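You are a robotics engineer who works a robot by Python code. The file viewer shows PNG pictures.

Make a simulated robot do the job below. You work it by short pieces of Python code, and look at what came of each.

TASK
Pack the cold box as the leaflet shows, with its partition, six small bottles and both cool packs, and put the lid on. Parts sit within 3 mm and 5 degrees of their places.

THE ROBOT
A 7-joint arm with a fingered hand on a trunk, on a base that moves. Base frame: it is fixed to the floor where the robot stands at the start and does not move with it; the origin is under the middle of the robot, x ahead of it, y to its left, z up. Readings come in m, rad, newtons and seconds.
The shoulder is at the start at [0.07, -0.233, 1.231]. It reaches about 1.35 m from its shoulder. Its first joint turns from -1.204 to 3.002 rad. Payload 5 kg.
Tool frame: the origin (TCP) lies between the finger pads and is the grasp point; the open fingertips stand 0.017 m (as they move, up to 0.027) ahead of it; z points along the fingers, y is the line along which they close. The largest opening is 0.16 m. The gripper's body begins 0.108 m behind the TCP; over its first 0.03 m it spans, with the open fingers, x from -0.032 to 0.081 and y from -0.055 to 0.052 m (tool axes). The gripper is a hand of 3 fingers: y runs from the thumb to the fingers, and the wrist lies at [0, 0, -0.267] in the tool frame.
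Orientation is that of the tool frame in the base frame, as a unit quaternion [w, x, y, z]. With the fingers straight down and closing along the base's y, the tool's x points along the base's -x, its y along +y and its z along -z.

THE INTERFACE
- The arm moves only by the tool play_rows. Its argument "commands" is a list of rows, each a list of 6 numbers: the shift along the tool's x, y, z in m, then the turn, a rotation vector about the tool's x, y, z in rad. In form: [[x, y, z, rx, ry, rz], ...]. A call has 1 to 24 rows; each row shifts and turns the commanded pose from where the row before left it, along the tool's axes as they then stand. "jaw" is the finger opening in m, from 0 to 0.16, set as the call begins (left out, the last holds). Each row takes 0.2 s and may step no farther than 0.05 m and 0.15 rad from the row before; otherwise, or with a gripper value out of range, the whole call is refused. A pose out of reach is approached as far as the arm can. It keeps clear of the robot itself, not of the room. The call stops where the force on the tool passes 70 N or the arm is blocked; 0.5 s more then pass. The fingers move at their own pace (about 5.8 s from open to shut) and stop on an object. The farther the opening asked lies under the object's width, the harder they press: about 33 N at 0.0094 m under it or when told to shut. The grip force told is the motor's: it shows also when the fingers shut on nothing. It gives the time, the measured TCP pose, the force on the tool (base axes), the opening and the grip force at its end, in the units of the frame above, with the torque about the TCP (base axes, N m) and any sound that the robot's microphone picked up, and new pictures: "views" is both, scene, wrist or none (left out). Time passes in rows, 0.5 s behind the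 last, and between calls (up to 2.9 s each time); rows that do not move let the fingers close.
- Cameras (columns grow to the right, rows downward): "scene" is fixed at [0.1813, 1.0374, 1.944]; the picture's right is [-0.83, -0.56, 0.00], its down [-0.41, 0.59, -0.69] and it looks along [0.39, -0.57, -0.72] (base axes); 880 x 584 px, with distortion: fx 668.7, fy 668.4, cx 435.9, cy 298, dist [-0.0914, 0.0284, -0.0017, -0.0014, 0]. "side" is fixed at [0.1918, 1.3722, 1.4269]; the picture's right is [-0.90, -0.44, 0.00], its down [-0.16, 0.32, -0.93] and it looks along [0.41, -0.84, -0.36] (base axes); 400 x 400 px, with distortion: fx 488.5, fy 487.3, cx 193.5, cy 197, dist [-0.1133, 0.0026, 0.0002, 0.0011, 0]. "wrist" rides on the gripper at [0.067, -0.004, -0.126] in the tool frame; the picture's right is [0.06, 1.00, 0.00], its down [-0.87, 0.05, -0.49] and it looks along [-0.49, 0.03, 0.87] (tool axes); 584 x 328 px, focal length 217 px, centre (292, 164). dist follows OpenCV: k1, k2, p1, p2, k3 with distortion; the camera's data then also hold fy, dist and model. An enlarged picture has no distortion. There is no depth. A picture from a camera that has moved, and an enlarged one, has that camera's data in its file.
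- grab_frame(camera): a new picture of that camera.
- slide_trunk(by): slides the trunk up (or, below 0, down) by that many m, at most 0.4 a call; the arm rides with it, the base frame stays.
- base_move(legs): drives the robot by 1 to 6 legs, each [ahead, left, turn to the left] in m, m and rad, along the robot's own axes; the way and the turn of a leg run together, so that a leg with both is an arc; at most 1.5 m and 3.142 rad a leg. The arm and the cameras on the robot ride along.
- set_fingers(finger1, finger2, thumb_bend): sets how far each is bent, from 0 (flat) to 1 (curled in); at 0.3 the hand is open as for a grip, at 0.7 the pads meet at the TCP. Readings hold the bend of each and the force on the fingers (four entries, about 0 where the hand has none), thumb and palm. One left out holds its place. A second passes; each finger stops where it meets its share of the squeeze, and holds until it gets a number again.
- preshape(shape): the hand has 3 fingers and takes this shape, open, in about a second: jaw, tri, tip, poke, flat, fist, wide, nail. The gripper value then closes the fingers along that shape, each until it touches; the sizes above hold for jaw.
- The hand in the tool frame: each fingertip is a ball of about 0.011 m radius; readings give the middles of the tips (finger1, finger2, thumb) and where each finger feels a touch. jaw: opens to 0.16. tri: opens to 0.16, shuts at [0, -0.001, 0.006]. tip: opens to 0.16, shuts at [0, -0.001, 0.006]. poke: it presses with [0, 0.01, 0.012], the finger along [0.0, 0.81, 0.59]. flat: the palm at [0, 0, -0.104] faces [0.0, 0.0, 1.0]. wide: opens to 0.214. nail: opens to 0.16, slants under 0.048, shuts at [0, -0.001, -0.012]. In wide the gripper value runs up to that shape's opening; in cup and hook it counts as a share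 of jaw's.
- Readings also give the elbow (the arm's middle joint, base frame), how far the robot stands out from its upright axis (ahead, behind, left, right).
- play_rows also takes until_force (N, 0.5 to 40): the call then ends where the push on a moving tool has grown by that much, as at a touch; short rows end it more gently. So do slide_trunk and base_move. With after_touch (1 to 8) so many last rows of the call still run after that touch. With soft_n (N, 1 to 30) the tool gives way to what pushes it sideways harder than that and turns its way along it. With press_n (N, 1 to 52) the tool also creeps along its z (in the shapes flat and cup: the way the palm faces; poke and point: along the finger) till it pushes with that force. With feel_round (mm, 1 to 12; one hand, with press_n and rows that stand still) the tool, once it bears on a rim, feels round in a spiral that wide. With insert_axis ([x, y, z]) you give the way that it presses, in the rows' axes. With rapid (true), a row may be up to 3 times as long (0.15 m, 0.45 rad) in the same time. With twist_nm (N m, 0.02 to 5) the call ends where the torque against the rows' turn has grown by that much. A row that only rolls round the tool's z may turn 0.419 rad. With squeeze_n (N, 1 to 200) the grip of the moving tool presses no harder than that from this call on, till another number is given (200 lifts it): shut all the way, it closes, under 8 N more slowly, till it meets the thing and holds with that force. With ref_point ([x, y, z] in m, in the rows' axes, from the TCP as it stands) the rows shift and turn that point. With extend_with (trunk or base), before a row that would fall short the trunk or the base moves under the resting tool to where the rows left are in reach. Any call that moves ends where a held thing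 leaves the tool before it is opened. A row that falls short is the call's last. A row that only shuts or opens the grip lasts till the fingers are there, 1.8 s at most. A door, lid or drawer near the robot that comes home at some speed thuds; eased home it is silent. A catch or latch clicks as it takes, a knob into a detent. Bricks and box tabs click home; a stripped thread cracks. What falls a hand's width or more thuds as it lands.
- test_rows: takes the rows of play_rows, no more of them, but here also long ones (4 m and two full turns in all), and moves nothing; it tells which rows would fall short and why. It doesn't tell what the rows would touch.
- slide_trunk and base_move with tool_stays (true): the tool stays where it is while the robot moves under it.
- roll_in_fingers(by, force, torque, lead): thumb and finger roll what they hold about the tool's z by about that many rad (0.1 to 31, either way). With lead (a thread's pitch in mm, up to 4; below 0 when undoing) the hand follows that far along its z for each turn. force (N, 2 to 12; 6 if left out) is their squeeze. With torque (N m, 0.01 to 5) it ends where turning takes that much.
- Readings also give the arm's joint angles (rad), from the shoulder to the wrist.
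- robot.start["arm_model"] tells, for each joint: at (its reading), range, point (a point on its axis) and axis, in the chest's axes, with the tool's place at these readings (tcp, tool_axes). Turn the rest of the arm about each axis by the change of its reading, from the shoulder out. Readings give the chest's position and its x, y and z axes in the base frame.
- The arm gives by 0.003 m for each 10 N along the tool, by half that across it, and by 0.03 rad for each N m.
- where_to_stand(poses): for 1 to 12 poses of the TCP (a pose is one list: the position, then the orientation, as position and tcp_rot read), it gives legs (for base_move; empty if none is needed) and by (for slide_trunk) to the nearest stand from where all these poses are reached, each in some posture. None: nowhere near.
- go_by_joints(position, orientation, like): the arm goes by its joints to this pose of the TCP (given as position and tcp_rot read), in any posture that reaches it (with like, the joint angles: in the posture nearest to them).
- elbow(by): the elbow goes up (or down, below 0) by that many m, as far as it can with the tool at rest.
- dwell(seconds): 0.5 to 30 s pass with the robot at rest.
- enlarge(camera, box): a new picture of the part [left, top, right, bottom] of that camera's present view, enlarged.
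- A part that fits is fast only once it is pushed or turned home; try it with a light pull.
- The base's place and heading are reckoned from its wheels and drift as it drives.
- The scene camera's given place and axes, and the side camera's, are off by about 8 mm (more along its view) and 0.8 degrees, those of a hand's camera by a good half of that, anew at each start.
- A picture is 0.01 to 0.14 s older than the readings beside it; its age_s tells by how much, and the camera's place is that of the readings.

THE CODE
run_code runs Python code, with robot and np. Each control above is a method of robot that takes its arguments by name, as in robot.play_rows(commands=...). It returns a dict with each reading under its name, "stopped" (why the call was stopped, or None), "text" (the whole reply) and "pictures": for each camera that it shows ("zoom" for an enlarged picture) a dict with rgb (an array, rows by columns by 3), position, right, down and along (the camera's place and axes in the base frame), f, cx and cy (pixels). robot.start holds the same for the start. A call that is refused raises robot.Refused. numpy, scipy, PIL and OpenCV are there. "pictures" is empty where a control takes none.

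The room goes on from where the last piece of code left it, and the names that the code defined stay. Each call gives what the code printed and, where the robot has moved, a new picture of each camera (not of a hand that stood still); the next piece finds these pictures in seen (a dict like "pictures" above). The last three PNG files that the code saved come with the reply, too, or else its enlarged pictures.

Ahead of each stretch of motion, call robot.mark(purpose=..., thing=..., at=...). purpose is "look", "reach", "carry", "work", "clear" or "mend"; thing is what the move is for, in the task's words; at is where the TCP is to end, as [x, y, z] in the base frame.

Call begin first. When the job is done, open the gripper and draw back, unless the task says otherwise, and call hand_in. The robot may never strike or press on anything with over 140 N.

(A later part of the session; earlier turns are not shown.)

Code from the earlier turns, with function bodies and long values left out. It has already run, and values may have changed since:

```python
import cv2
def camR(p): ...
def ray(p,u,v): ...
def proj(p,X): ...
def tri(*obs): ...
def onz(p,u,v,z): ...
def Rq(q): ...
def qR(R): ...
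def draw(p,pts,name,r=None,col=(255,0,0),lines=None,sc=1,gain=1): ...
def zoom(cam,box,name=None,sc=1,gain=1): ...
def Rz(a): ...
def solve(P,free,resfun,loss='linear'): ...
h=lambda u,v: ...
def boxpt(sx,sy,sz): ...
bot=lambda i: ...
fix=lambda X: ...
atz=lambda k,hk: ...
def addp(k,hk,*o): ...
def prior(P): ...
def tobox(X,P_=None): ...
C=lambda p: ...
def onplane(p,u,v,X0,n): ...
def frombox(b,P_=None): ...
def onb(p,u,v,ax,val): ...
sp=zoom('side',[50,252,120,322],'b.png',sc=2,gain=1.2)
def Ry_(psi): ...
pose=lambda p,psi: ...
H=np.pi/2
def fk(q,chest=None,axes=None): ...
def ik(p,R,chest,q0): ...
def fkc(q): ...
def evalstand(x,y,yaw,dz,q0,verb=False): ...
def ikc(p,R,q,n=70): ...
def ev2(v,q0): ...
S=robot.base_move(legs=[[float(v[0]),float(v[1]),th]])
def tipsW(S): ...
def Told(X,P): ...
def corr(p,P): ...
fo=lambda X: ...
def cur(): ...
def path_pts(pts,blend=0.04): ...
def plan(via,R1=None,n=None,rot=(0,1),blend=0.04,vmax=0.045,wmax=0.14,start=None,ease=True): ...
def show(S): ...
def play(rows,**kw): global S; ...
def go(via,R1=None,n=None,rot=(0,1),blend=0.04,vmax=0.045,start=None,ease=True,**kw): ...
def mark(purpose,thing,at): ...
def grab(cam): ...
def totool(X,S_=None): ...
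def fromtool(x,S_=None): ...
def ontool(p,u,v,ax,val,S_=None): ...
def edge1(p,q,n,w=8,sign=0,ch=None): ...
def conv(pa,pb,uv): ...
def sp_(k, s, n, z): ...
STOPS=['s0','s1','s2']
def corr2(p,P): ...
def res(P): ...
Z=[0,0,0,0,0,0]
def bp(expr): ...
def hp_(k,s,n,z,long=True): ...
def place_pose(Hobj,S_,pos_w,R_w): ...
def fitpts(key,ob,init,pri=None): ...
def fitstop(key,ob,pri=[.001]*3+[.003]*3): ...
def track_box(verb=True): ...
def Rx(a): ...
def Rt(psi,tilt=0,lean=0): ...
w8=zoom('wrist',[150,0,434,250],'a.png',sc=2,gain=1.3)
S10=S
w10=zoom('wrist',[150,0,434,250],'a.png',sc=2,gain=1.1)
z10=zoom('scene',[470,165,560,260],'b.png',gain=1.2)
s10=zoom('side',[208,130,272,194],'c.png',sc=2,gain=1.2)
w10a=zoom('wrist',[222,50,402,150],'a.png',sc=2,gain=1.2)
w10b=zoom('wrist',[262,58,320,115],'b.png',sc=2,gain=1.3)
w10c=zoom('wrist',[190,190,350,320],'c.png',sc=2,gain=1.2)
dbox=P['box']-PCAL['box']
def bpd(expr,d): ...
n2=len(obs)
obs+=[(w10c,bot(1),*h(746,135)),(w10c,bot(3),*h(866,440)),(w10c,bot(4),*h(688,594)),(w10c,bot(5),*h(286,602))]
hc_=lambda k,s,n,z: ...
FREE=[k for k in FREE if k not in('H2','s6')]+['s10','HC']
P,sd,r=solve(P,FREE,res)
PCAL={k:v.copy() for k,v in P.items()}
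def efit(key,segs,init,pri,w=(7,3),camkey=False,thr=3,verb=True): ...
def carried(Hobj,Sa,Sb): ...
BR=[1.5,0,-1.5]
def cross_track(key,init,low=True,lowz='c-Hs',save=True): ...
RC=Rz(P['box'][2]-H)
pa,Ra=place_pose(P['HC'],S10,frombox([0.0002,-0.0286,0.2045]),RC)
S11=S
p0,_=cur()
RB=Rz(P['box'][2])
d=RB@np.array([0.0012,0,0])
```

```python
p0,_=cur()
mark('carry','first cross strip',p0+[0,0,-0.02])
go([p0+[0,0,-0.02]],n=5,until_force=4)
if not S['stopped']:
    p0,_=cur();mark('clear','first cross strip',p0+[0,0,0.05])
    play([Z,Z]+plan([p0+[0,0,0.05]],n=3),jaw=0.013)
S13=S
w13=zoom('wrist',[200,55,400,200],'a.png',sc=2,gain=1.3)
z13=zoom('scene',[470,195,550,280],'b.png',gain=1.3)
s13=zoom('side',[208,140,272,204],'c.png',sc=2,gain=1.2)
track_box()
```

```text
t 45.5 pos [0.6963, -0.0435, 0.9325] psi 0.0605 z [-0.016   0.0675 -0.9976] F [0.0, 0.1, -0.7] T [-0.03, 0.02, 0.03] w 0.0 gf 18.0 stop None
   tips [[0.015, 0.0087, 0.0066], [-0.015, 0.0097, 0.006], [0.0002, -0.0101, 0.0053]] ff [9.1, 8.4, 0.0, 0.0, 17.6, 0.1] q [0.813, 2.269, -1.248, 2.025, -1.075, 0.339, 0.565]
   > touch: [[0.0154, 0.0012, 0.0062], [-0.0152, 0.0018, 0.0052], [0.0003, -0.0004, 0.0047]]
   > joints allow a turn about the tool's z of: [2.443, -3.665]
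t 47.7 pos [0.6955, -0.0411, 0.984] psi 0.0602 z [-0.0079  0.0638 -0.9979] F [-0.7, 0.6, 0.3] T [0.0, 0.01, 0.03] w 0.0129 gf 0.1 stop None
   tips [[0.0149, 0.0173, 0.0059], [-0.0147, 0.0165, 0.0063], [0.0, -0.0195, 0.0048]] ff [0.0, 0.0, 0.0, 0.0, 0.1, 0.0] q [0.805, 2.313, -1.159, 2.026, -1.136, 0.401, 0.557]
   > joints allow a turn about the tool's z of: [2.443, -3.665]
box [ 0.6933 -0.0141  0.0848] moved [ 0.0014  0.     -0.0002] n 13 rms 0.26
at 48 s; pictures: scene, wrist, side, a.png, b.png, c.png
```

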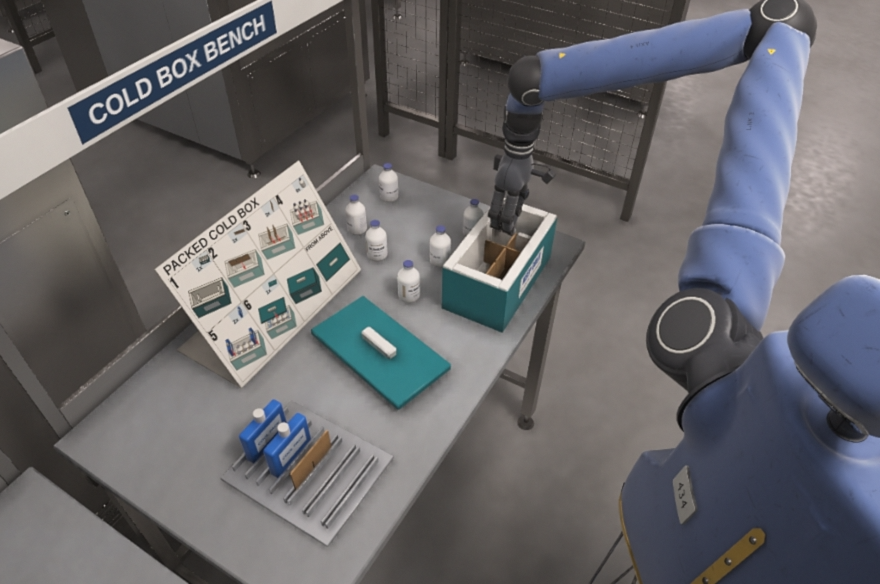

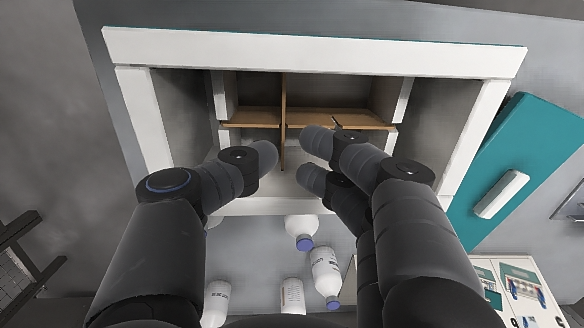

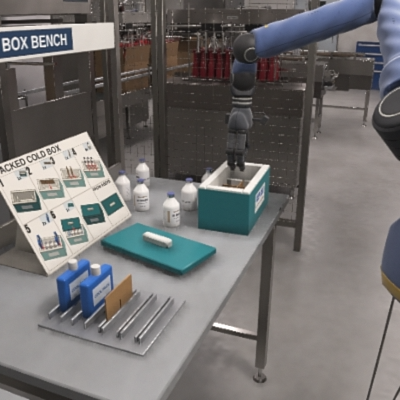

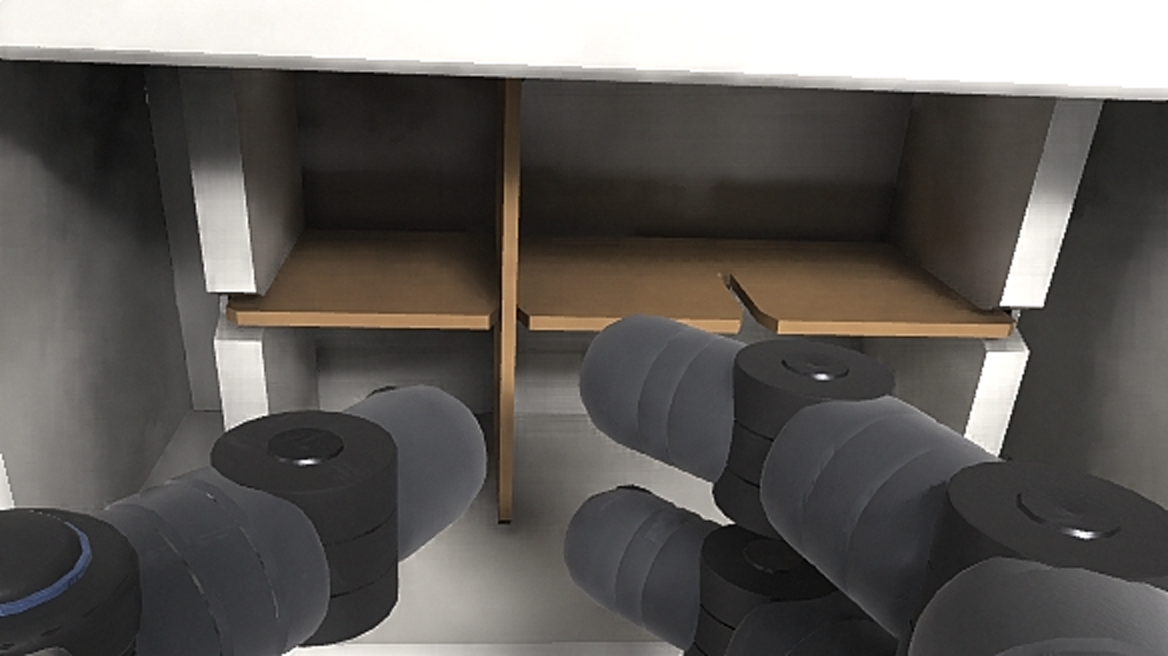

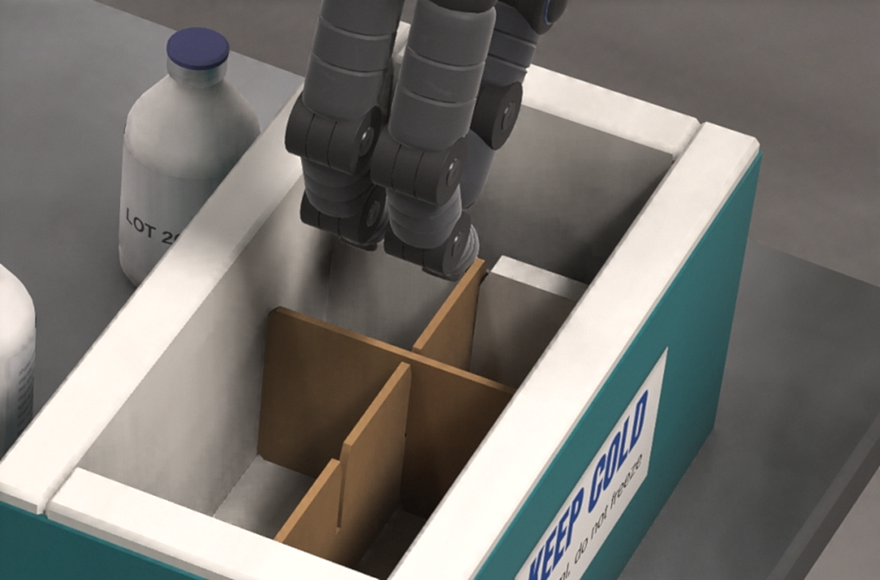

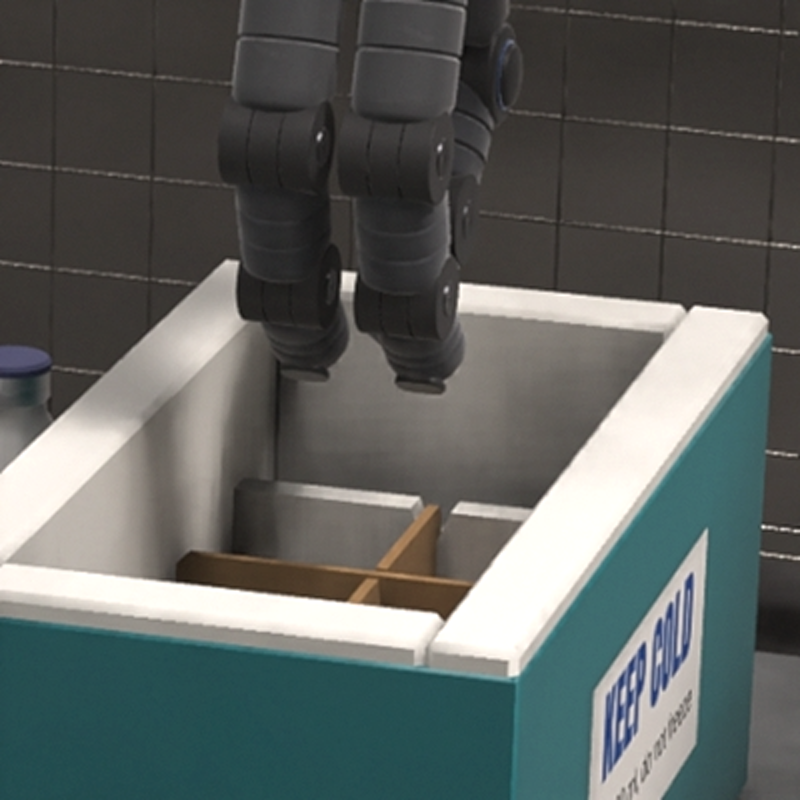

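```python
RK=Rz(0.046)
k1=np.r_[P['k1'],P['zt']+P['hc']]
def torack(X): return RK.T@(X-k1)
print('cap',[torack(onz(C(w8),*h(*uv),k1[2])) for uv in [(144,404),(230,428),(178,384),(194,450)]])
print('label',[torack(tri((C(sp),*h(*a)),(C(w8),*h(*b)))[0]) for a,b in [((687,256),(273,246)),((697,431),(323,223))]])
print('cap base',torack(onplane(C(sp),*h(530,269),k1+0.01*np.array([-0.6,0.8,0]),np.array([-0.6,0.8,0]))))
p0,_=cur();g2=np.r_[P['C2'][:2],0.8955]+RK@[-0.001,0.0235,0]
mark('reach','second cross strip',g2)
go([p0+[0,0.03,0.04],g2+[0,-0.01,0.125],g2+[0,0,0.033]],Rt(H+0.046,0),rot=(0.05,0.8),blend=[0.05,0.07],vmax=0.048,jaw=0.013)
S14=S
w14=zoom('wrist',[130,10,400,220],'a.png',sc=2,gain=1.3)
w14a=zoom('wrist',[240,25,340,185],'b.png',sc=2,gain=1.3)
s14=zoom('side',[60,225,160,335],'c.png',sc=2,gain=1.4)
```

```text
cap [array([ 0.009 , -0.0024,  0.    ]), array([-0.0097,  0.0036,  0.    ]), array([-0.0004, -0.0081,  0.    ]), array([0.0007, 0.0104, 0.    ])]
label [array([-0.0126, -0.0336, -0.0363]), array([-0.0124, -0.0332, -0.0756])]
cap base [-0.0055  0.0083 -0.0187]
t 52.9 pos [0.7207, 0.6447, 0.9282] psi 1.6160 z [-0.0043  0.0013 -1.    ] F [0.4, 0.9, -0.3] T [-0.02, 0.0, 0.01] w 0.0129 gf 0.1 stop None
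   tips [[0.0149, 0.0173, 0.0059], [-0.0147, 0.0165, 0.0063], [0.0, -0.0195, 0.0048]] ff [0.1, 0.0, 0.0, 0.0, 0.1, 0.1] q [-0.805, 2.435, 0.583, 2.051, -0.946, 0.309, 0.257]
   > joints allow a turn about the tool's z of: [2.793, -3.316]
at 53 s; pictures: scene, wrist, side, a.png, b.png, c.png
```

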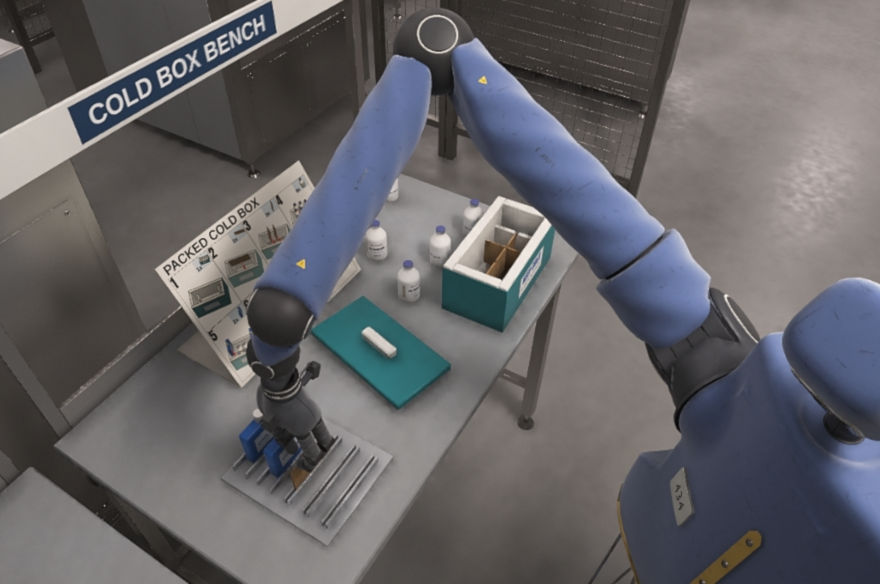

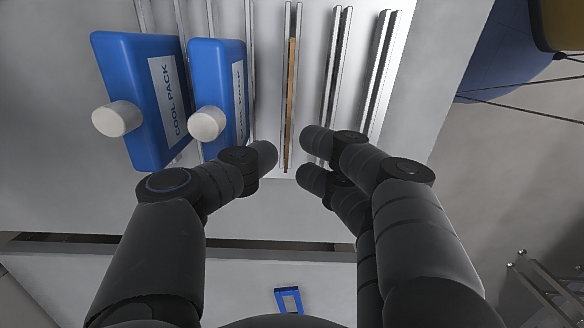

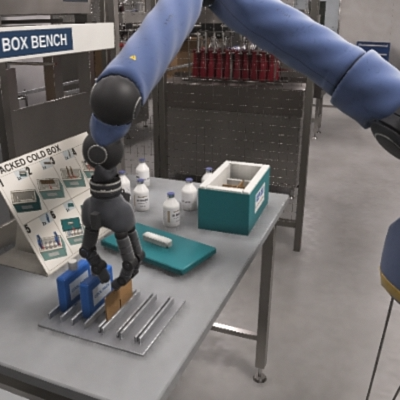

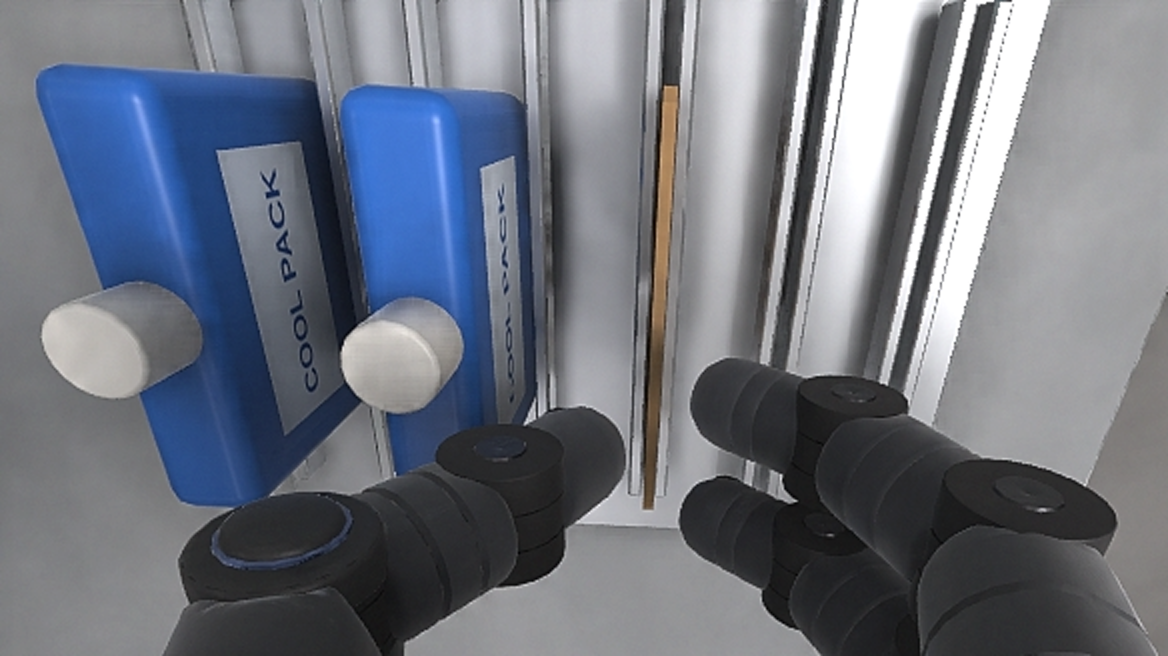

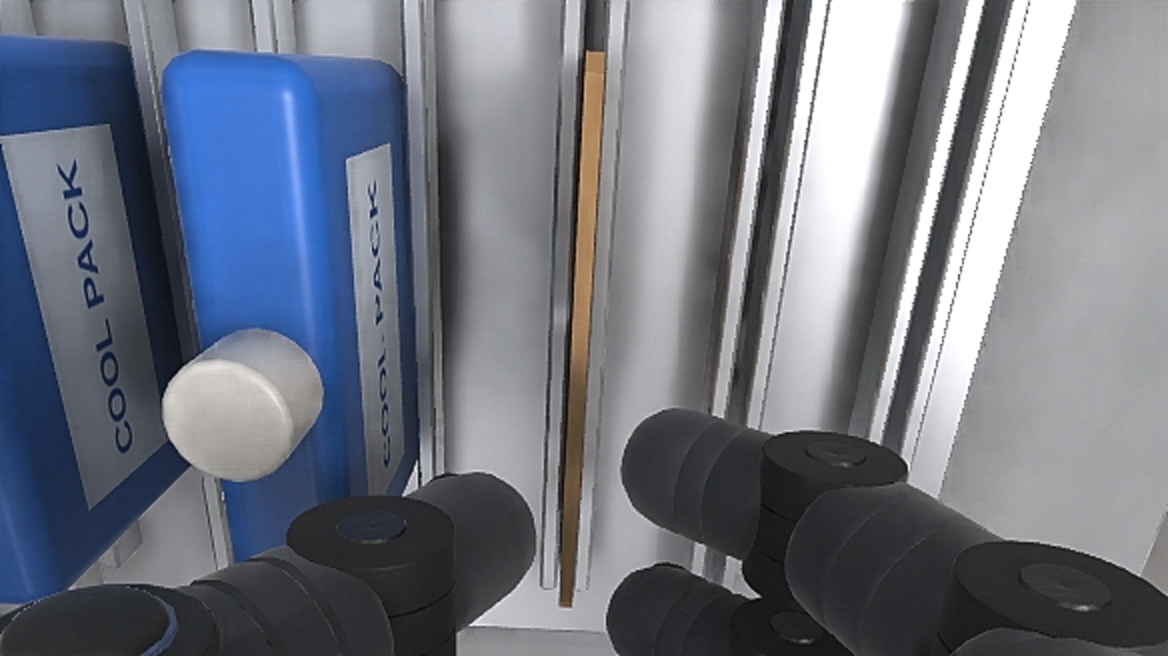

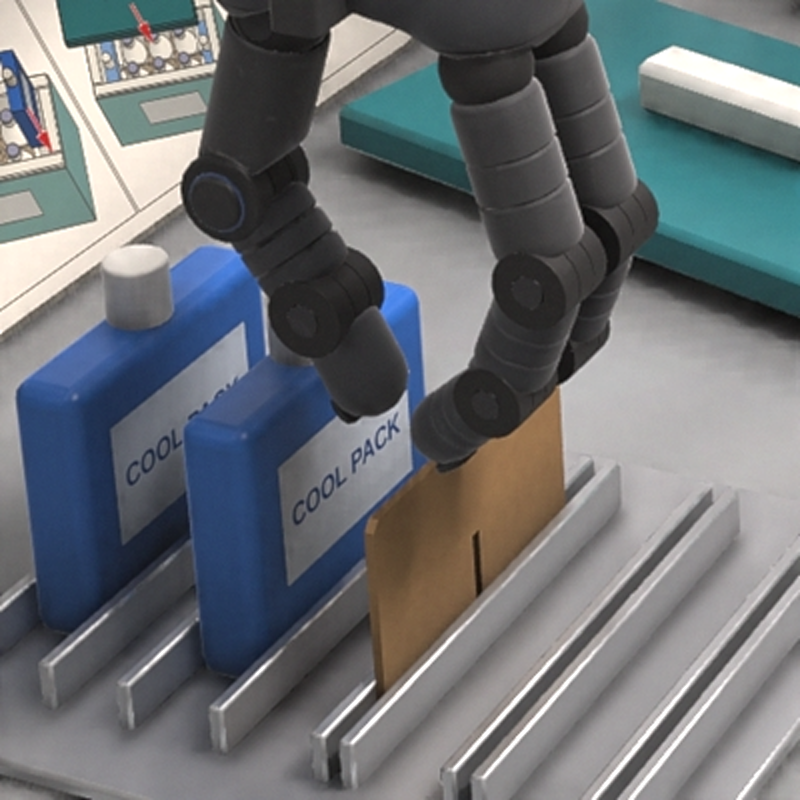

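```python
a=onz(C(w14a),*h(593,72),0.897);b=onz(C(w14a),*h(565,606),0.897);m=(a+b)/2;d=b-a;yaw=np.arctan2(-d[0],d[1]);print(m,np.linalg.norm(d),yaw)
print('cap',totool(onz(C(w14a),*h(226,421),k1[2])),'strip',totool(m))
gp=m+d/np.linalg.norm(d)*0.023
g=np.array([gp[0]-0.0009,gp[1],0.8957]);print(g-S['position'])
go([g],n=7,jaw=0.0095,until_force=4)
e=totool(gp-[0,0,0.008]);print(e)
if abs(e[1]+0.0005)<0.0017 and not S['stopped']:
    play([Z]*3,jaw=0.0,squeeze_n=18)
S15=S
w15=zoom('wrist',[130,10,400,220],'a.png',sc=2,gain=1.3)
s15=zoom('side',[60,225,160,335],'c.png',sc=2,gain=1.4)
```

```text
[0.7228 0.6221 0.897 ] 0.10122929494928165 0.04781786978781519
cap [ 0.0235 -0.0545 -0.0036] strip [ 0.0228 -0.0012  0.0312]
[ 0.0001  0.0003 -0.0325]
t 54.9 pos [0.7223, 0.6416, 0.8953] psi 1.6160 z [-0.0043  0.0013 -1.    ] F [0.4, 0.8, -1.0] T [0.01, -0.01, 0.02] w 0.0091 gf 0.0 stop None
   tips [[0.0148, 0.0146, 0.0068], [-0.0149, 0.0145, 0.0061], [-0.0003, -0.0162, 0.0051]] ff [0.1, 0.1, 0.1, 0.0, 0.4, 0.0] q [-0.853, 2.438, 0.569, 2.042, -0.915, 0.267, 0.253]
   > touch: [-, -, [0.0028, -0.0463, -0.0206]]
   > joints allow a turn about the tool's z of: [2.793, -3.316]
[-0.0034  0.0004  0.0063]
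t 56.1 pos [0.7222, 0.6416, 0.8953] psi 1.6132 z [-0.0071  0.0013 -1.    ] F [-1.3, 0.0, 0.6] T [0.05, 0.03, 0.0] w 0.0006 gf 12.5 stop None
   tips [[0.0151, 0.0094, 0.0058], [-0.0155, 0.009, 0.0053], [-0.0002, -0.0102, 0.0045]] ff [5.6, 6.9, 0.0, 0.0, 12.1, 0.0] q [-0.853, 2.436, 0.569, 2.042, -0.915, 0.267, 0.253]
   > mean force: [-0.41, -0.02, 0.3]
   > touch: [[0.0148, 0.0008, 0.0062], [-0.0146, 0.0007, 0.006], [0.001, -0.0022, 0.0037]]
   > joints allow a turn about the tool's z of: [2.793, -3.316]
at 56 s; pictures: scene, wrist, side, a.png, c.png
```

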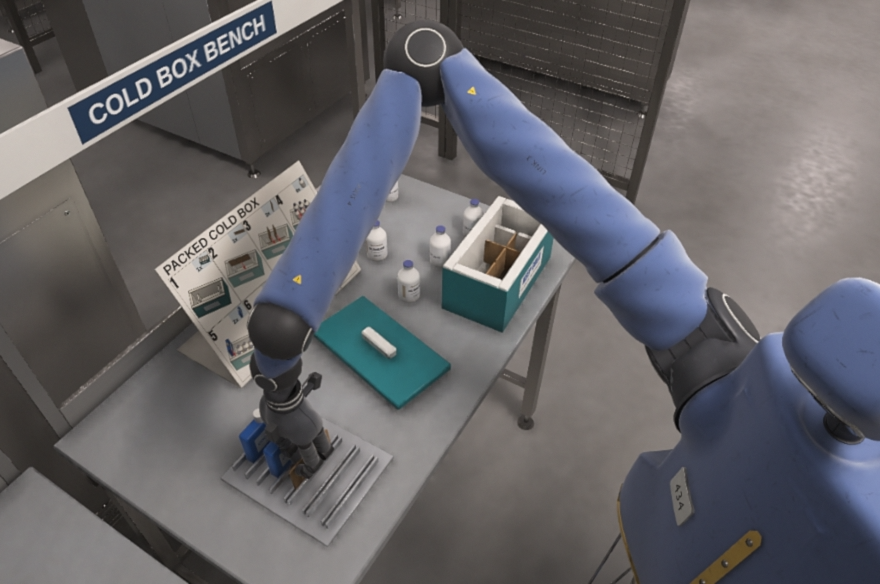

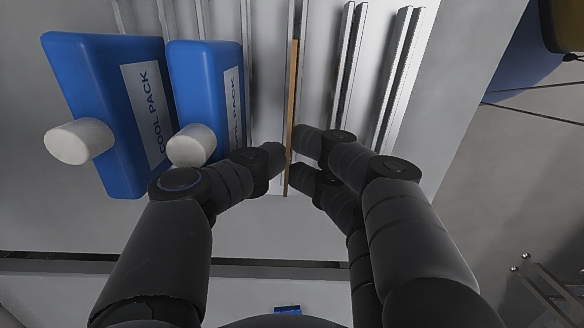

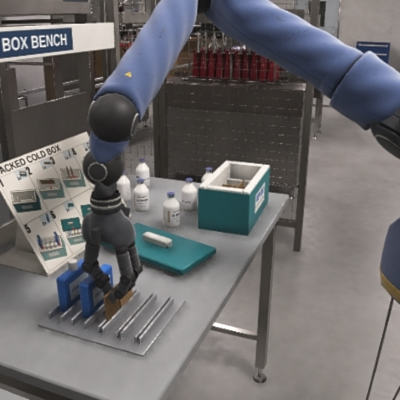

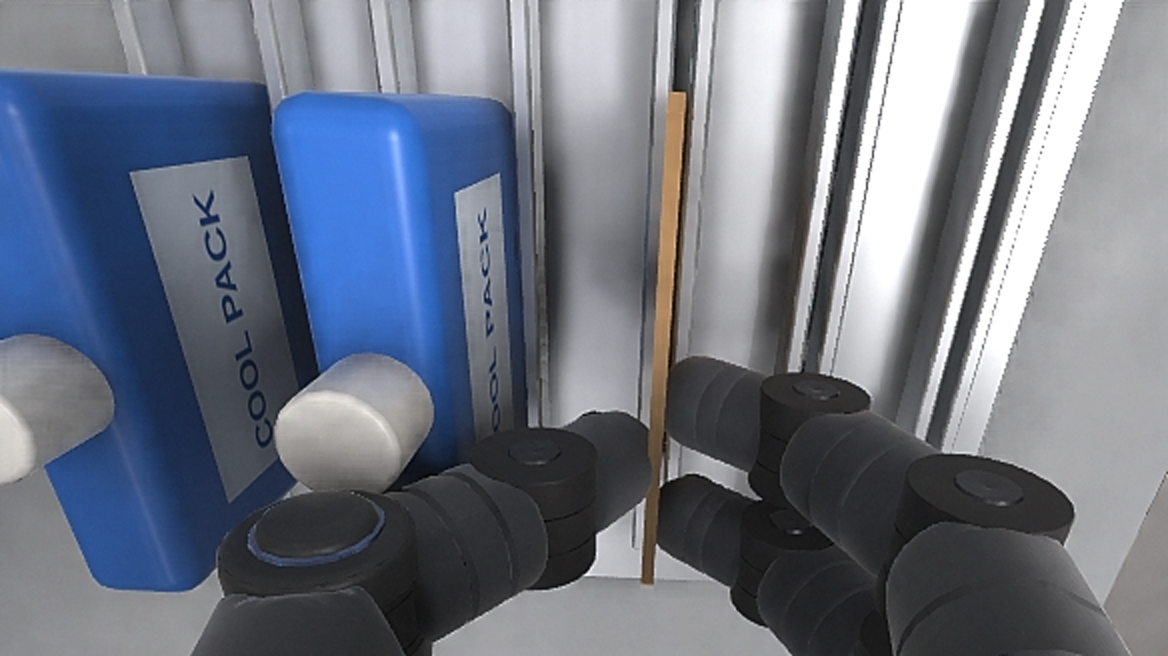

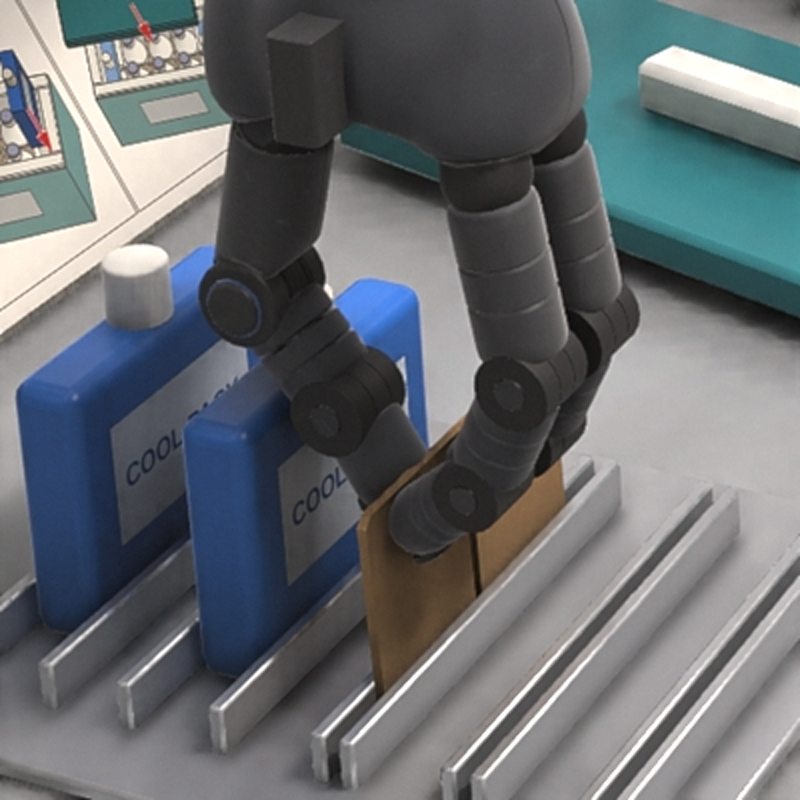

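```python
p0,_=cur();tgt=frombox([0.0196-0.0025,0.0273,0.213])
mark('carry','second cross strip',frombox([0.0196,0.0273,0.11]))
go([p0+[0,0,0.17],tgt+[0,0,0.03],tgt],Rt(P['box'][2]-0.005,-0.06),rot=(0.17,0.9),blend=[0.11,0.03],n=22,vmax=0.048)
S16=S
init=np.r_[fromtool([0.0196,-0.0005,-0.0015]),0,0,P['box'][2]-H]
def cross_track(key,init,low=True,lowz='c-Hs',save=True,w_=(7,3)):
    w=zoom('wrist',[240,30,340,200]);z=zoom('scene',[460,195,540,290]);s=zoom('side',[204,144,268,208])
    f=lambda s_,n,z_:hc_(key,s_,n,z_)
    segs=[(s,f('Lh',-1,'-c'),f('Lh',-1,lowz),12,BR),(s,f('-Lh',1,'-c'),f('-Lh',1,lowz),12,BR),(z,f('Lh',-1,'-c'),f('Lh',-1,lowz),12,BR),(z,f('-Lh',1,'-c'),f('-Lh',1,lowz),12,BR),
      (s,f('-Lh+c',1,'0'),f('-0.008',1,'0'),12,BR),(z,f('-Lh+c',1,'0'),f('-0.008',1,'0'),12,BR),
      (w,f('-Lh+c',-1,'0'),f('Lh-c',-1,'0'),20,BR),(w,f('-Lh+c',1,'-Hs'),f('Lh-c',1,'-Hs'),20,BR)]
    if low: segs+=[(p,f(a,-1,'-Hs'),f(b,-1,'-Hs'),8,BR) for p in (s,z) for a,b in (('Lh-c','m'),('-m','c-Lh'))]
    efit(key,segs,init,[.003]*3+[.02]*3,w=w_)
    for s_,z_ in [('0','0'),('0','-Hs'),('Lh','0'),('-Lh','0')]: print(s_,z_,'box',tobox(f(s_,0,z_)(P)),'tool',totool(f(s_,0,z_)(P)))
    cs=[f(a,n,b)(P) for n in (-1,) for a,b in [('Lh','-c'),('Lh-c','0'),('c-Lh','0'),('-Lh','-c'),('-Lh','c-Hs'),('c-Lh','-Hs'),('Lh-c','-Hs'),('Lh','c-Hs')]]
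    if save:
        draw(C(w),cs,'a.png',sc=2,gain=1.3);draw(C(z),cs,'b.png',gain=1.3);draw(C(s),cs,'c.png',sc=2,gain=1.2)
    return w,z,s
_=cross_track('T3',init,w_=(12,6,3))
```

```text
t 62.0 pos [0.7075, 0.0172, 1.0323] psi 0.0799 z [-0.0004  0.06   -0.9982] F [0.7, 0.0, 0.0] T [-0.02, 0.02, 0.0] w 0.0 gf 12.4 stop None
   tips [[0.0152, 0.0106, 0.0058], [-0.0155, 0.009, 0.0053], [-0.0002, -0.0102, 0.0045]] ff [6.1, 6.4, 0.0, 0.0, 12.4, 0.1] q [0.712, 2.323, -0.981, 2.079, -1.15, 0.456, 0.66]
   > touch: [[0.0153, 0.0008, 0.0049], [-0.0148, 0.0009, 0.0057], [0.0, -0.0021, 0.0053]]
   > joints allow a turn about the tool's z of: [2.269, -3.665]
T3 [ 0.6883  0.0148  1.0349 -0.0078 -0.0023 -1.5099] n 141 med 0.34
0 0 box [-0.0025  0.0293  0.2134] tool [ 0.0193 -0.0007 -0.0027]
0 -Hs box [-0.0028  0.0288  0.1441] tool [ 0.0199 -0.0052  0.0665]
Lh 0 box [0.0509 0.028  0.2132] tool [-0.0341 -0.0017 -0.0024]
-Lh 0 box [-0.056   0.0306  0.2136] tool [ 0.0728  0.0004 -0.0031]
at 62 s; pictures: scene, wrist, side, a.png, b.png, c.png
```

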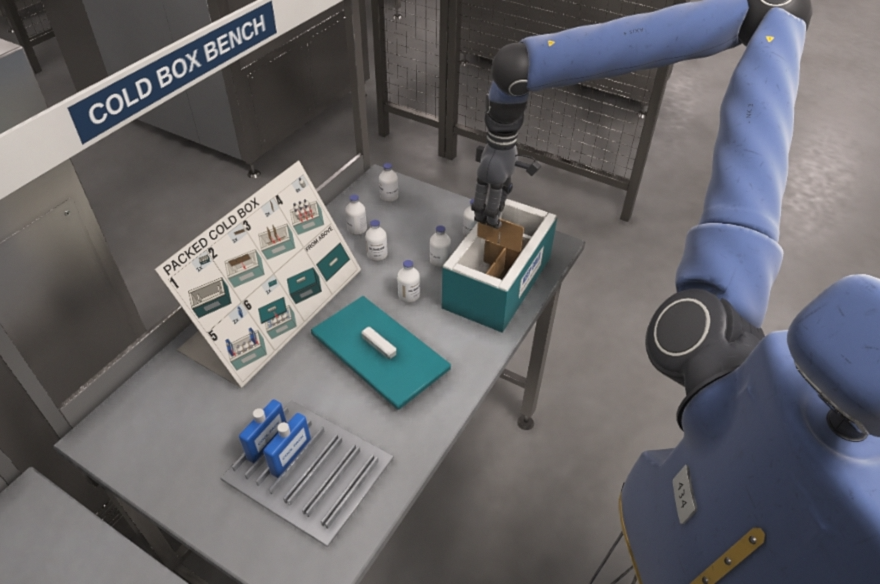

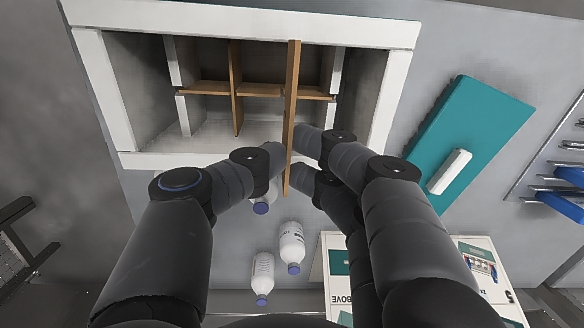

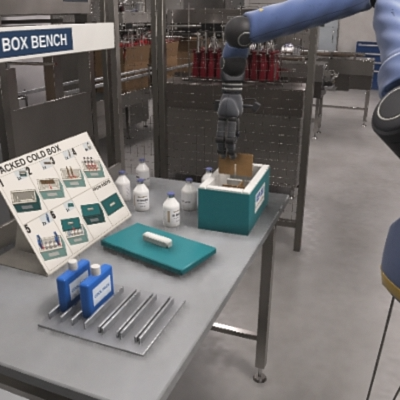

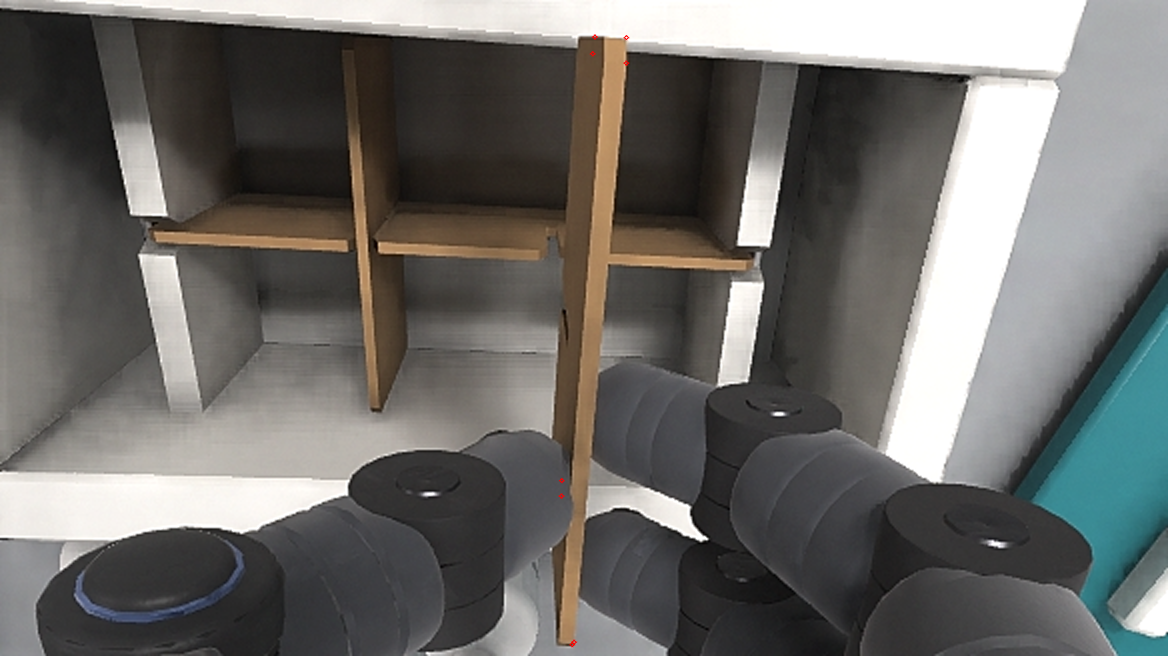

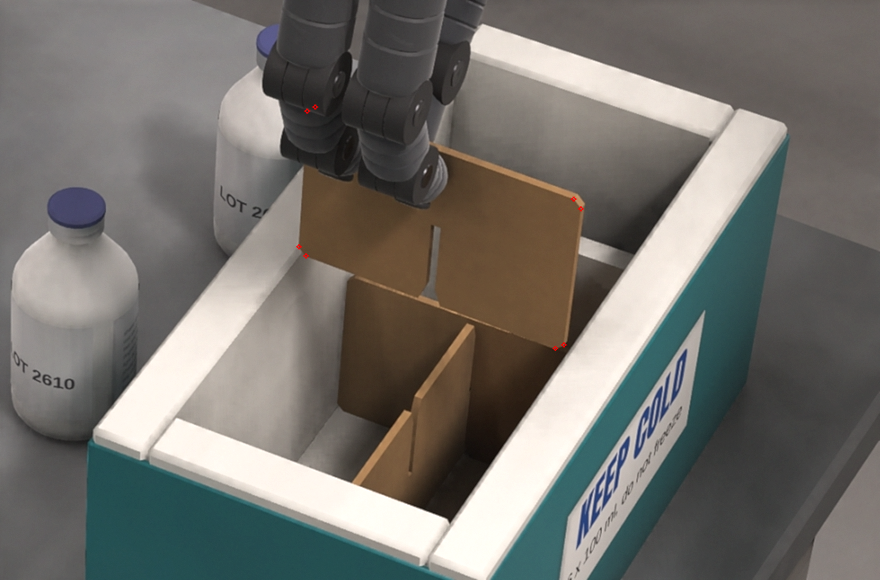

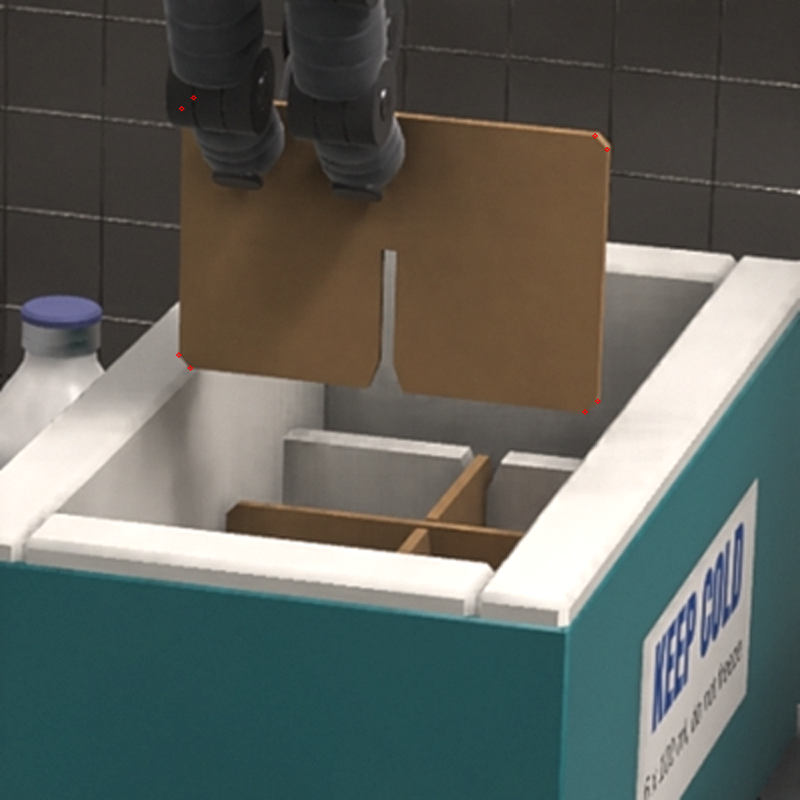

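```python
p0,R0_=cur();d=RB@np.array([0.0015,-0.0008,0])
go([p0+d+[0,0,-0.007],p0+d+[0,0,-0.04]],Rz(0.024)@R0_,rot=(0,0.4),n=10,blend=0.004,until_force=4)
S17=S
_=cross_track('T4',carried(P['T3'],S16,S),low=False,lowz='-0.04')
track_box()
```

```text
t 63.7 pos [0.7091, 0.0156, 1.0184] psi 0.1020 z [-0.0032  0.0619 -0.9981] F [0.2, -0.5, -0.5] T [0.01, -0.02, -0.01] w 0.0 gf 16.0 stop stopped in row 6: the force on the tool changed by as much as was asked; the commanded pose now lies on the row's line, as far along as the tool got
   tips [[0.0152, 0.0106, 0.0058], [-0.0155, 0.009, 0.0053], [-0.0002, -0.0102, 0.0045]] ff [7.3, 7.6, 0.1, 0.0, 14.8, 0.0] q [0.712, 2.309, -1.007, 2.077, -1.134, 0.438, 0.637]
   > touch: [[0.0151, 0.0018, 0.0055], [-0.0146, 0.0009, 0.0065], [0.0001, -0.0023, 0.0048]]
   > joints allow a turn about the tool's z of: [2.269, -3.665]
   > stopped in row 6: the force on the tool changed by as much as was asked; the commanded pose now lies on the row's line, as far along as the tool got
T4 [ 0.6893  0.0135  1.02   -0.0047 -0.0211 -1.4915] n 106 med 0.15
0 0 box [-0.0016  0.0278  0.1985] tool [ 0.0199  0.     -0.0017]
0 -Hs box [-0.001   0.0267  0.1292] tool [ 0.0195 -0.0055  0.0675]
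Lh 0 box [0.0518 0.0276 0.199 ] tool [-0.0335 -0.0012 -0.0021]
-Lh 0 box [-0.0551  0.0281  0.198 ] tool [ 0.0734  0.0012 -0.0012]
box [ 0.693  -0.014   0.0859] moved [0.0011 0.0002 0.0008] n 14 rms 0.35
at 64 s; pictures: scene, wrist, side, a.png, b.png, c.png
```

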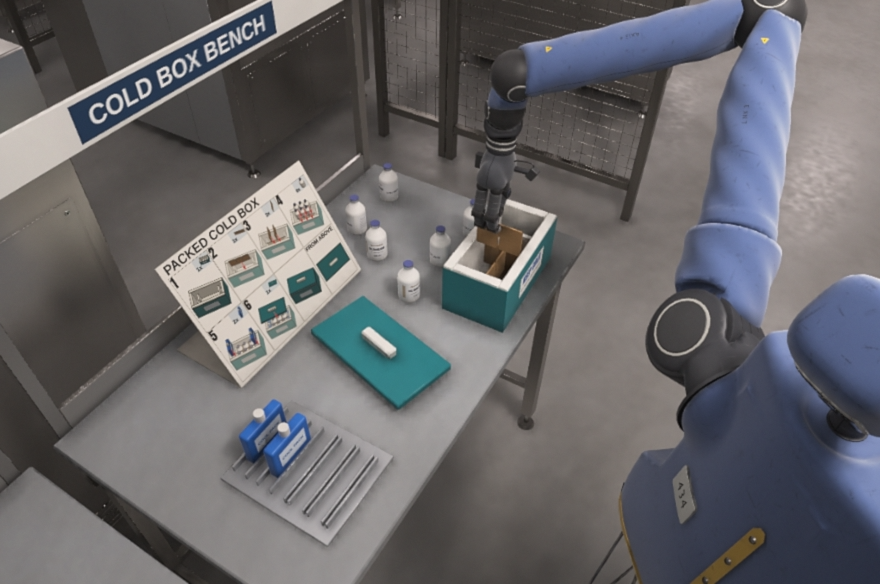

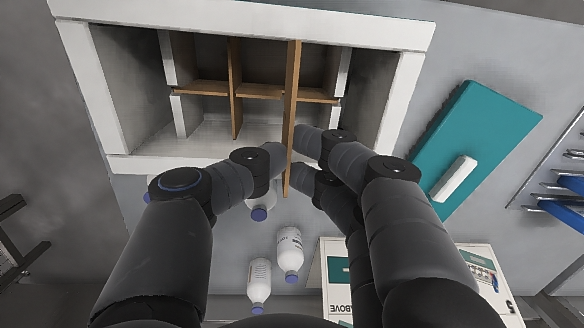

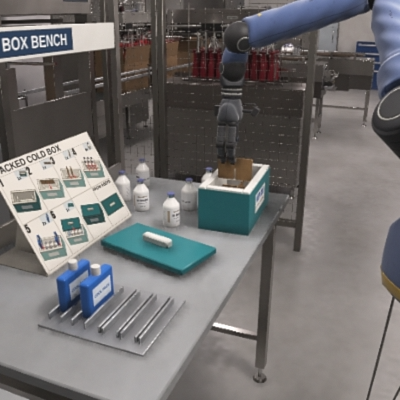

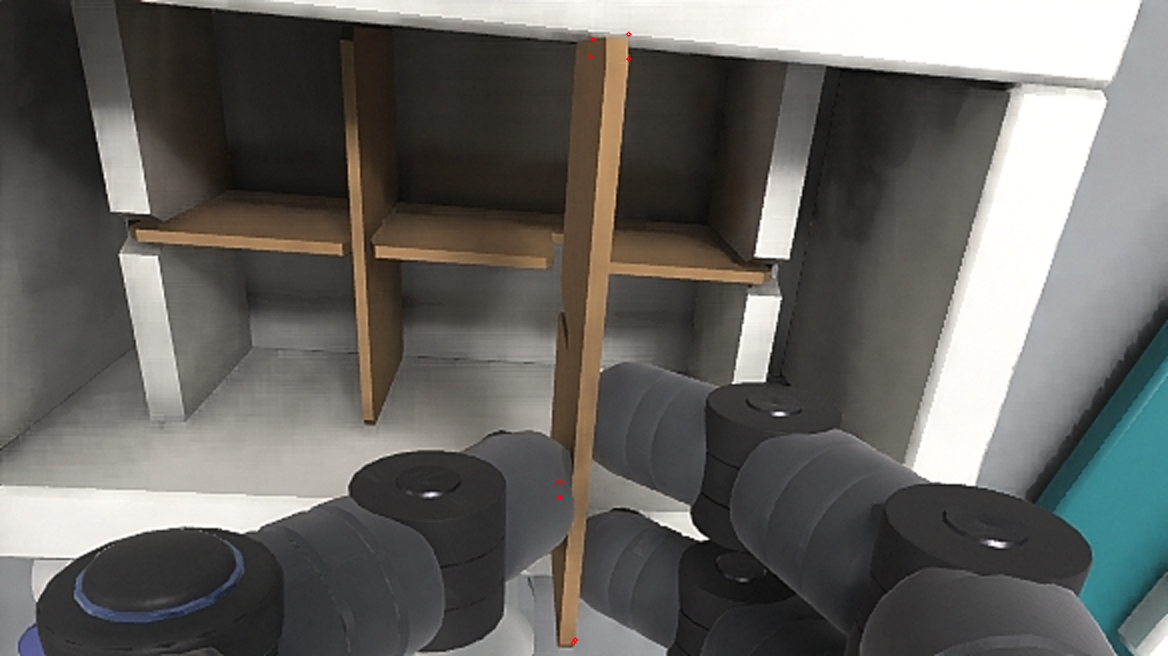

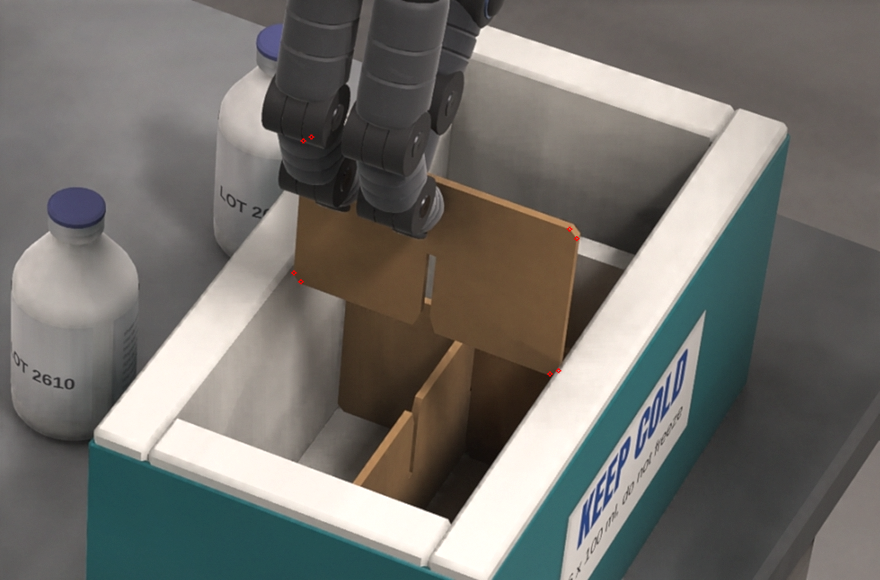

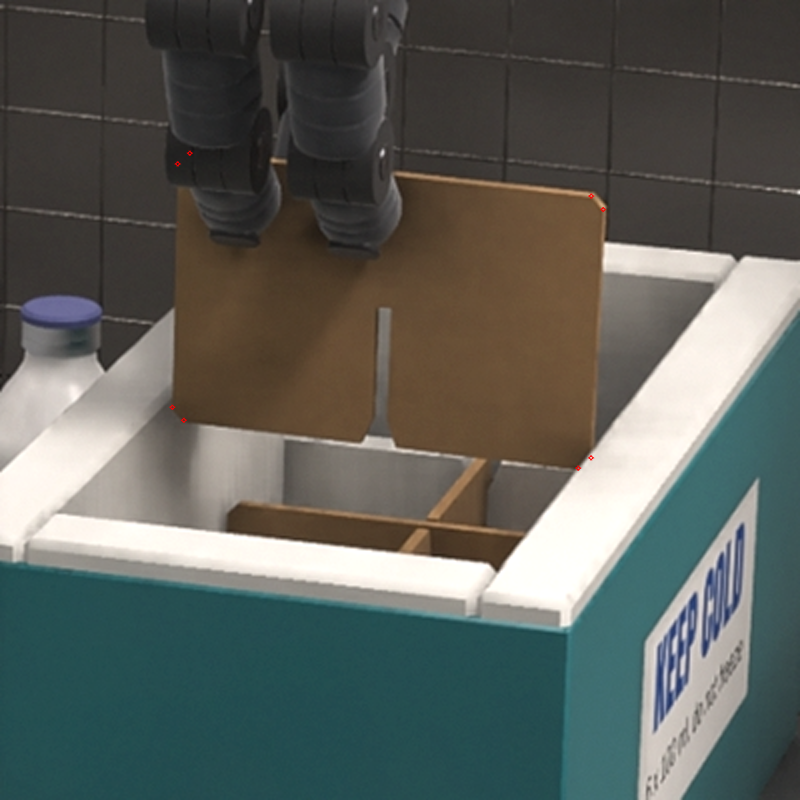

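```python
p0,R0_=cur();d=RB@np.array([0.0009,0.0,0])
go([p0+d+[0,0,-0.002],p0+d+[0,0,-0.066]],n=15,blend=0.002,until_force=5)
S18=S
_=cross_track('T5',carried(P['T4'],S17,S),low=False,lowz='-0.025')
track_box();print(tobox(S['position']))
```

```text
t 67.2 pos [0.7113, 0.016, 0.9528] psi 0.1020 z [-0.0032  0.0619 -0.9981] F [0.2, -0.2, -1.1] T [0.0, -0.02, 0.01] w 0.0 gf 12.6 stop None
   tips [[0.0152, 0.0106, 0.0058], [-0.0155, 0.009, 0.0053], [-0.0002, -0.0102, 0.0045]] ff [5.9, 6.0, 0.0, 0.0, 11.8, 0.1] q [0.726, 2.25, -1.112, 2.084, -1.065, 0.344, 0.653]
   > touch: [[0.0155, 0.0014, 0.0066], [-0.0153, 0.0008, 0.0063], [0.0005, -0.0016, 0.0039]]
   > joints allow a turn about the tool's z of: [2.269, -3.84]
T5 [ 0.6931  0.0142  0.9561 -0.0062 -0.0057 -1.4872] n 73 med 0.09
0 0 box [0.0025 0.028  0.1347] tool [ 0.0183  0.0002 -0.0034]
0 -Hs box [0.0025 0.0275 0.0653] tool [ 0.0185 -0.0046  0.0658]
Lh 0 box [0.056  0.0279 0.1346] tool [-0.0352 -0.0008 -0.0033]
-Lh 0 box [-0.051   0.0282  0.1347] tool [ 0.0717  0.0012 -0.0035]
box [ 0.693 -0.014  0.086] moved [0.0011 0.0001 0.0009] n 14 rms 0.35
[0.0208 0.0283 0.1313]
at 67 s; pictures: scene, wrist, side, a.png, b.png, c.png
```

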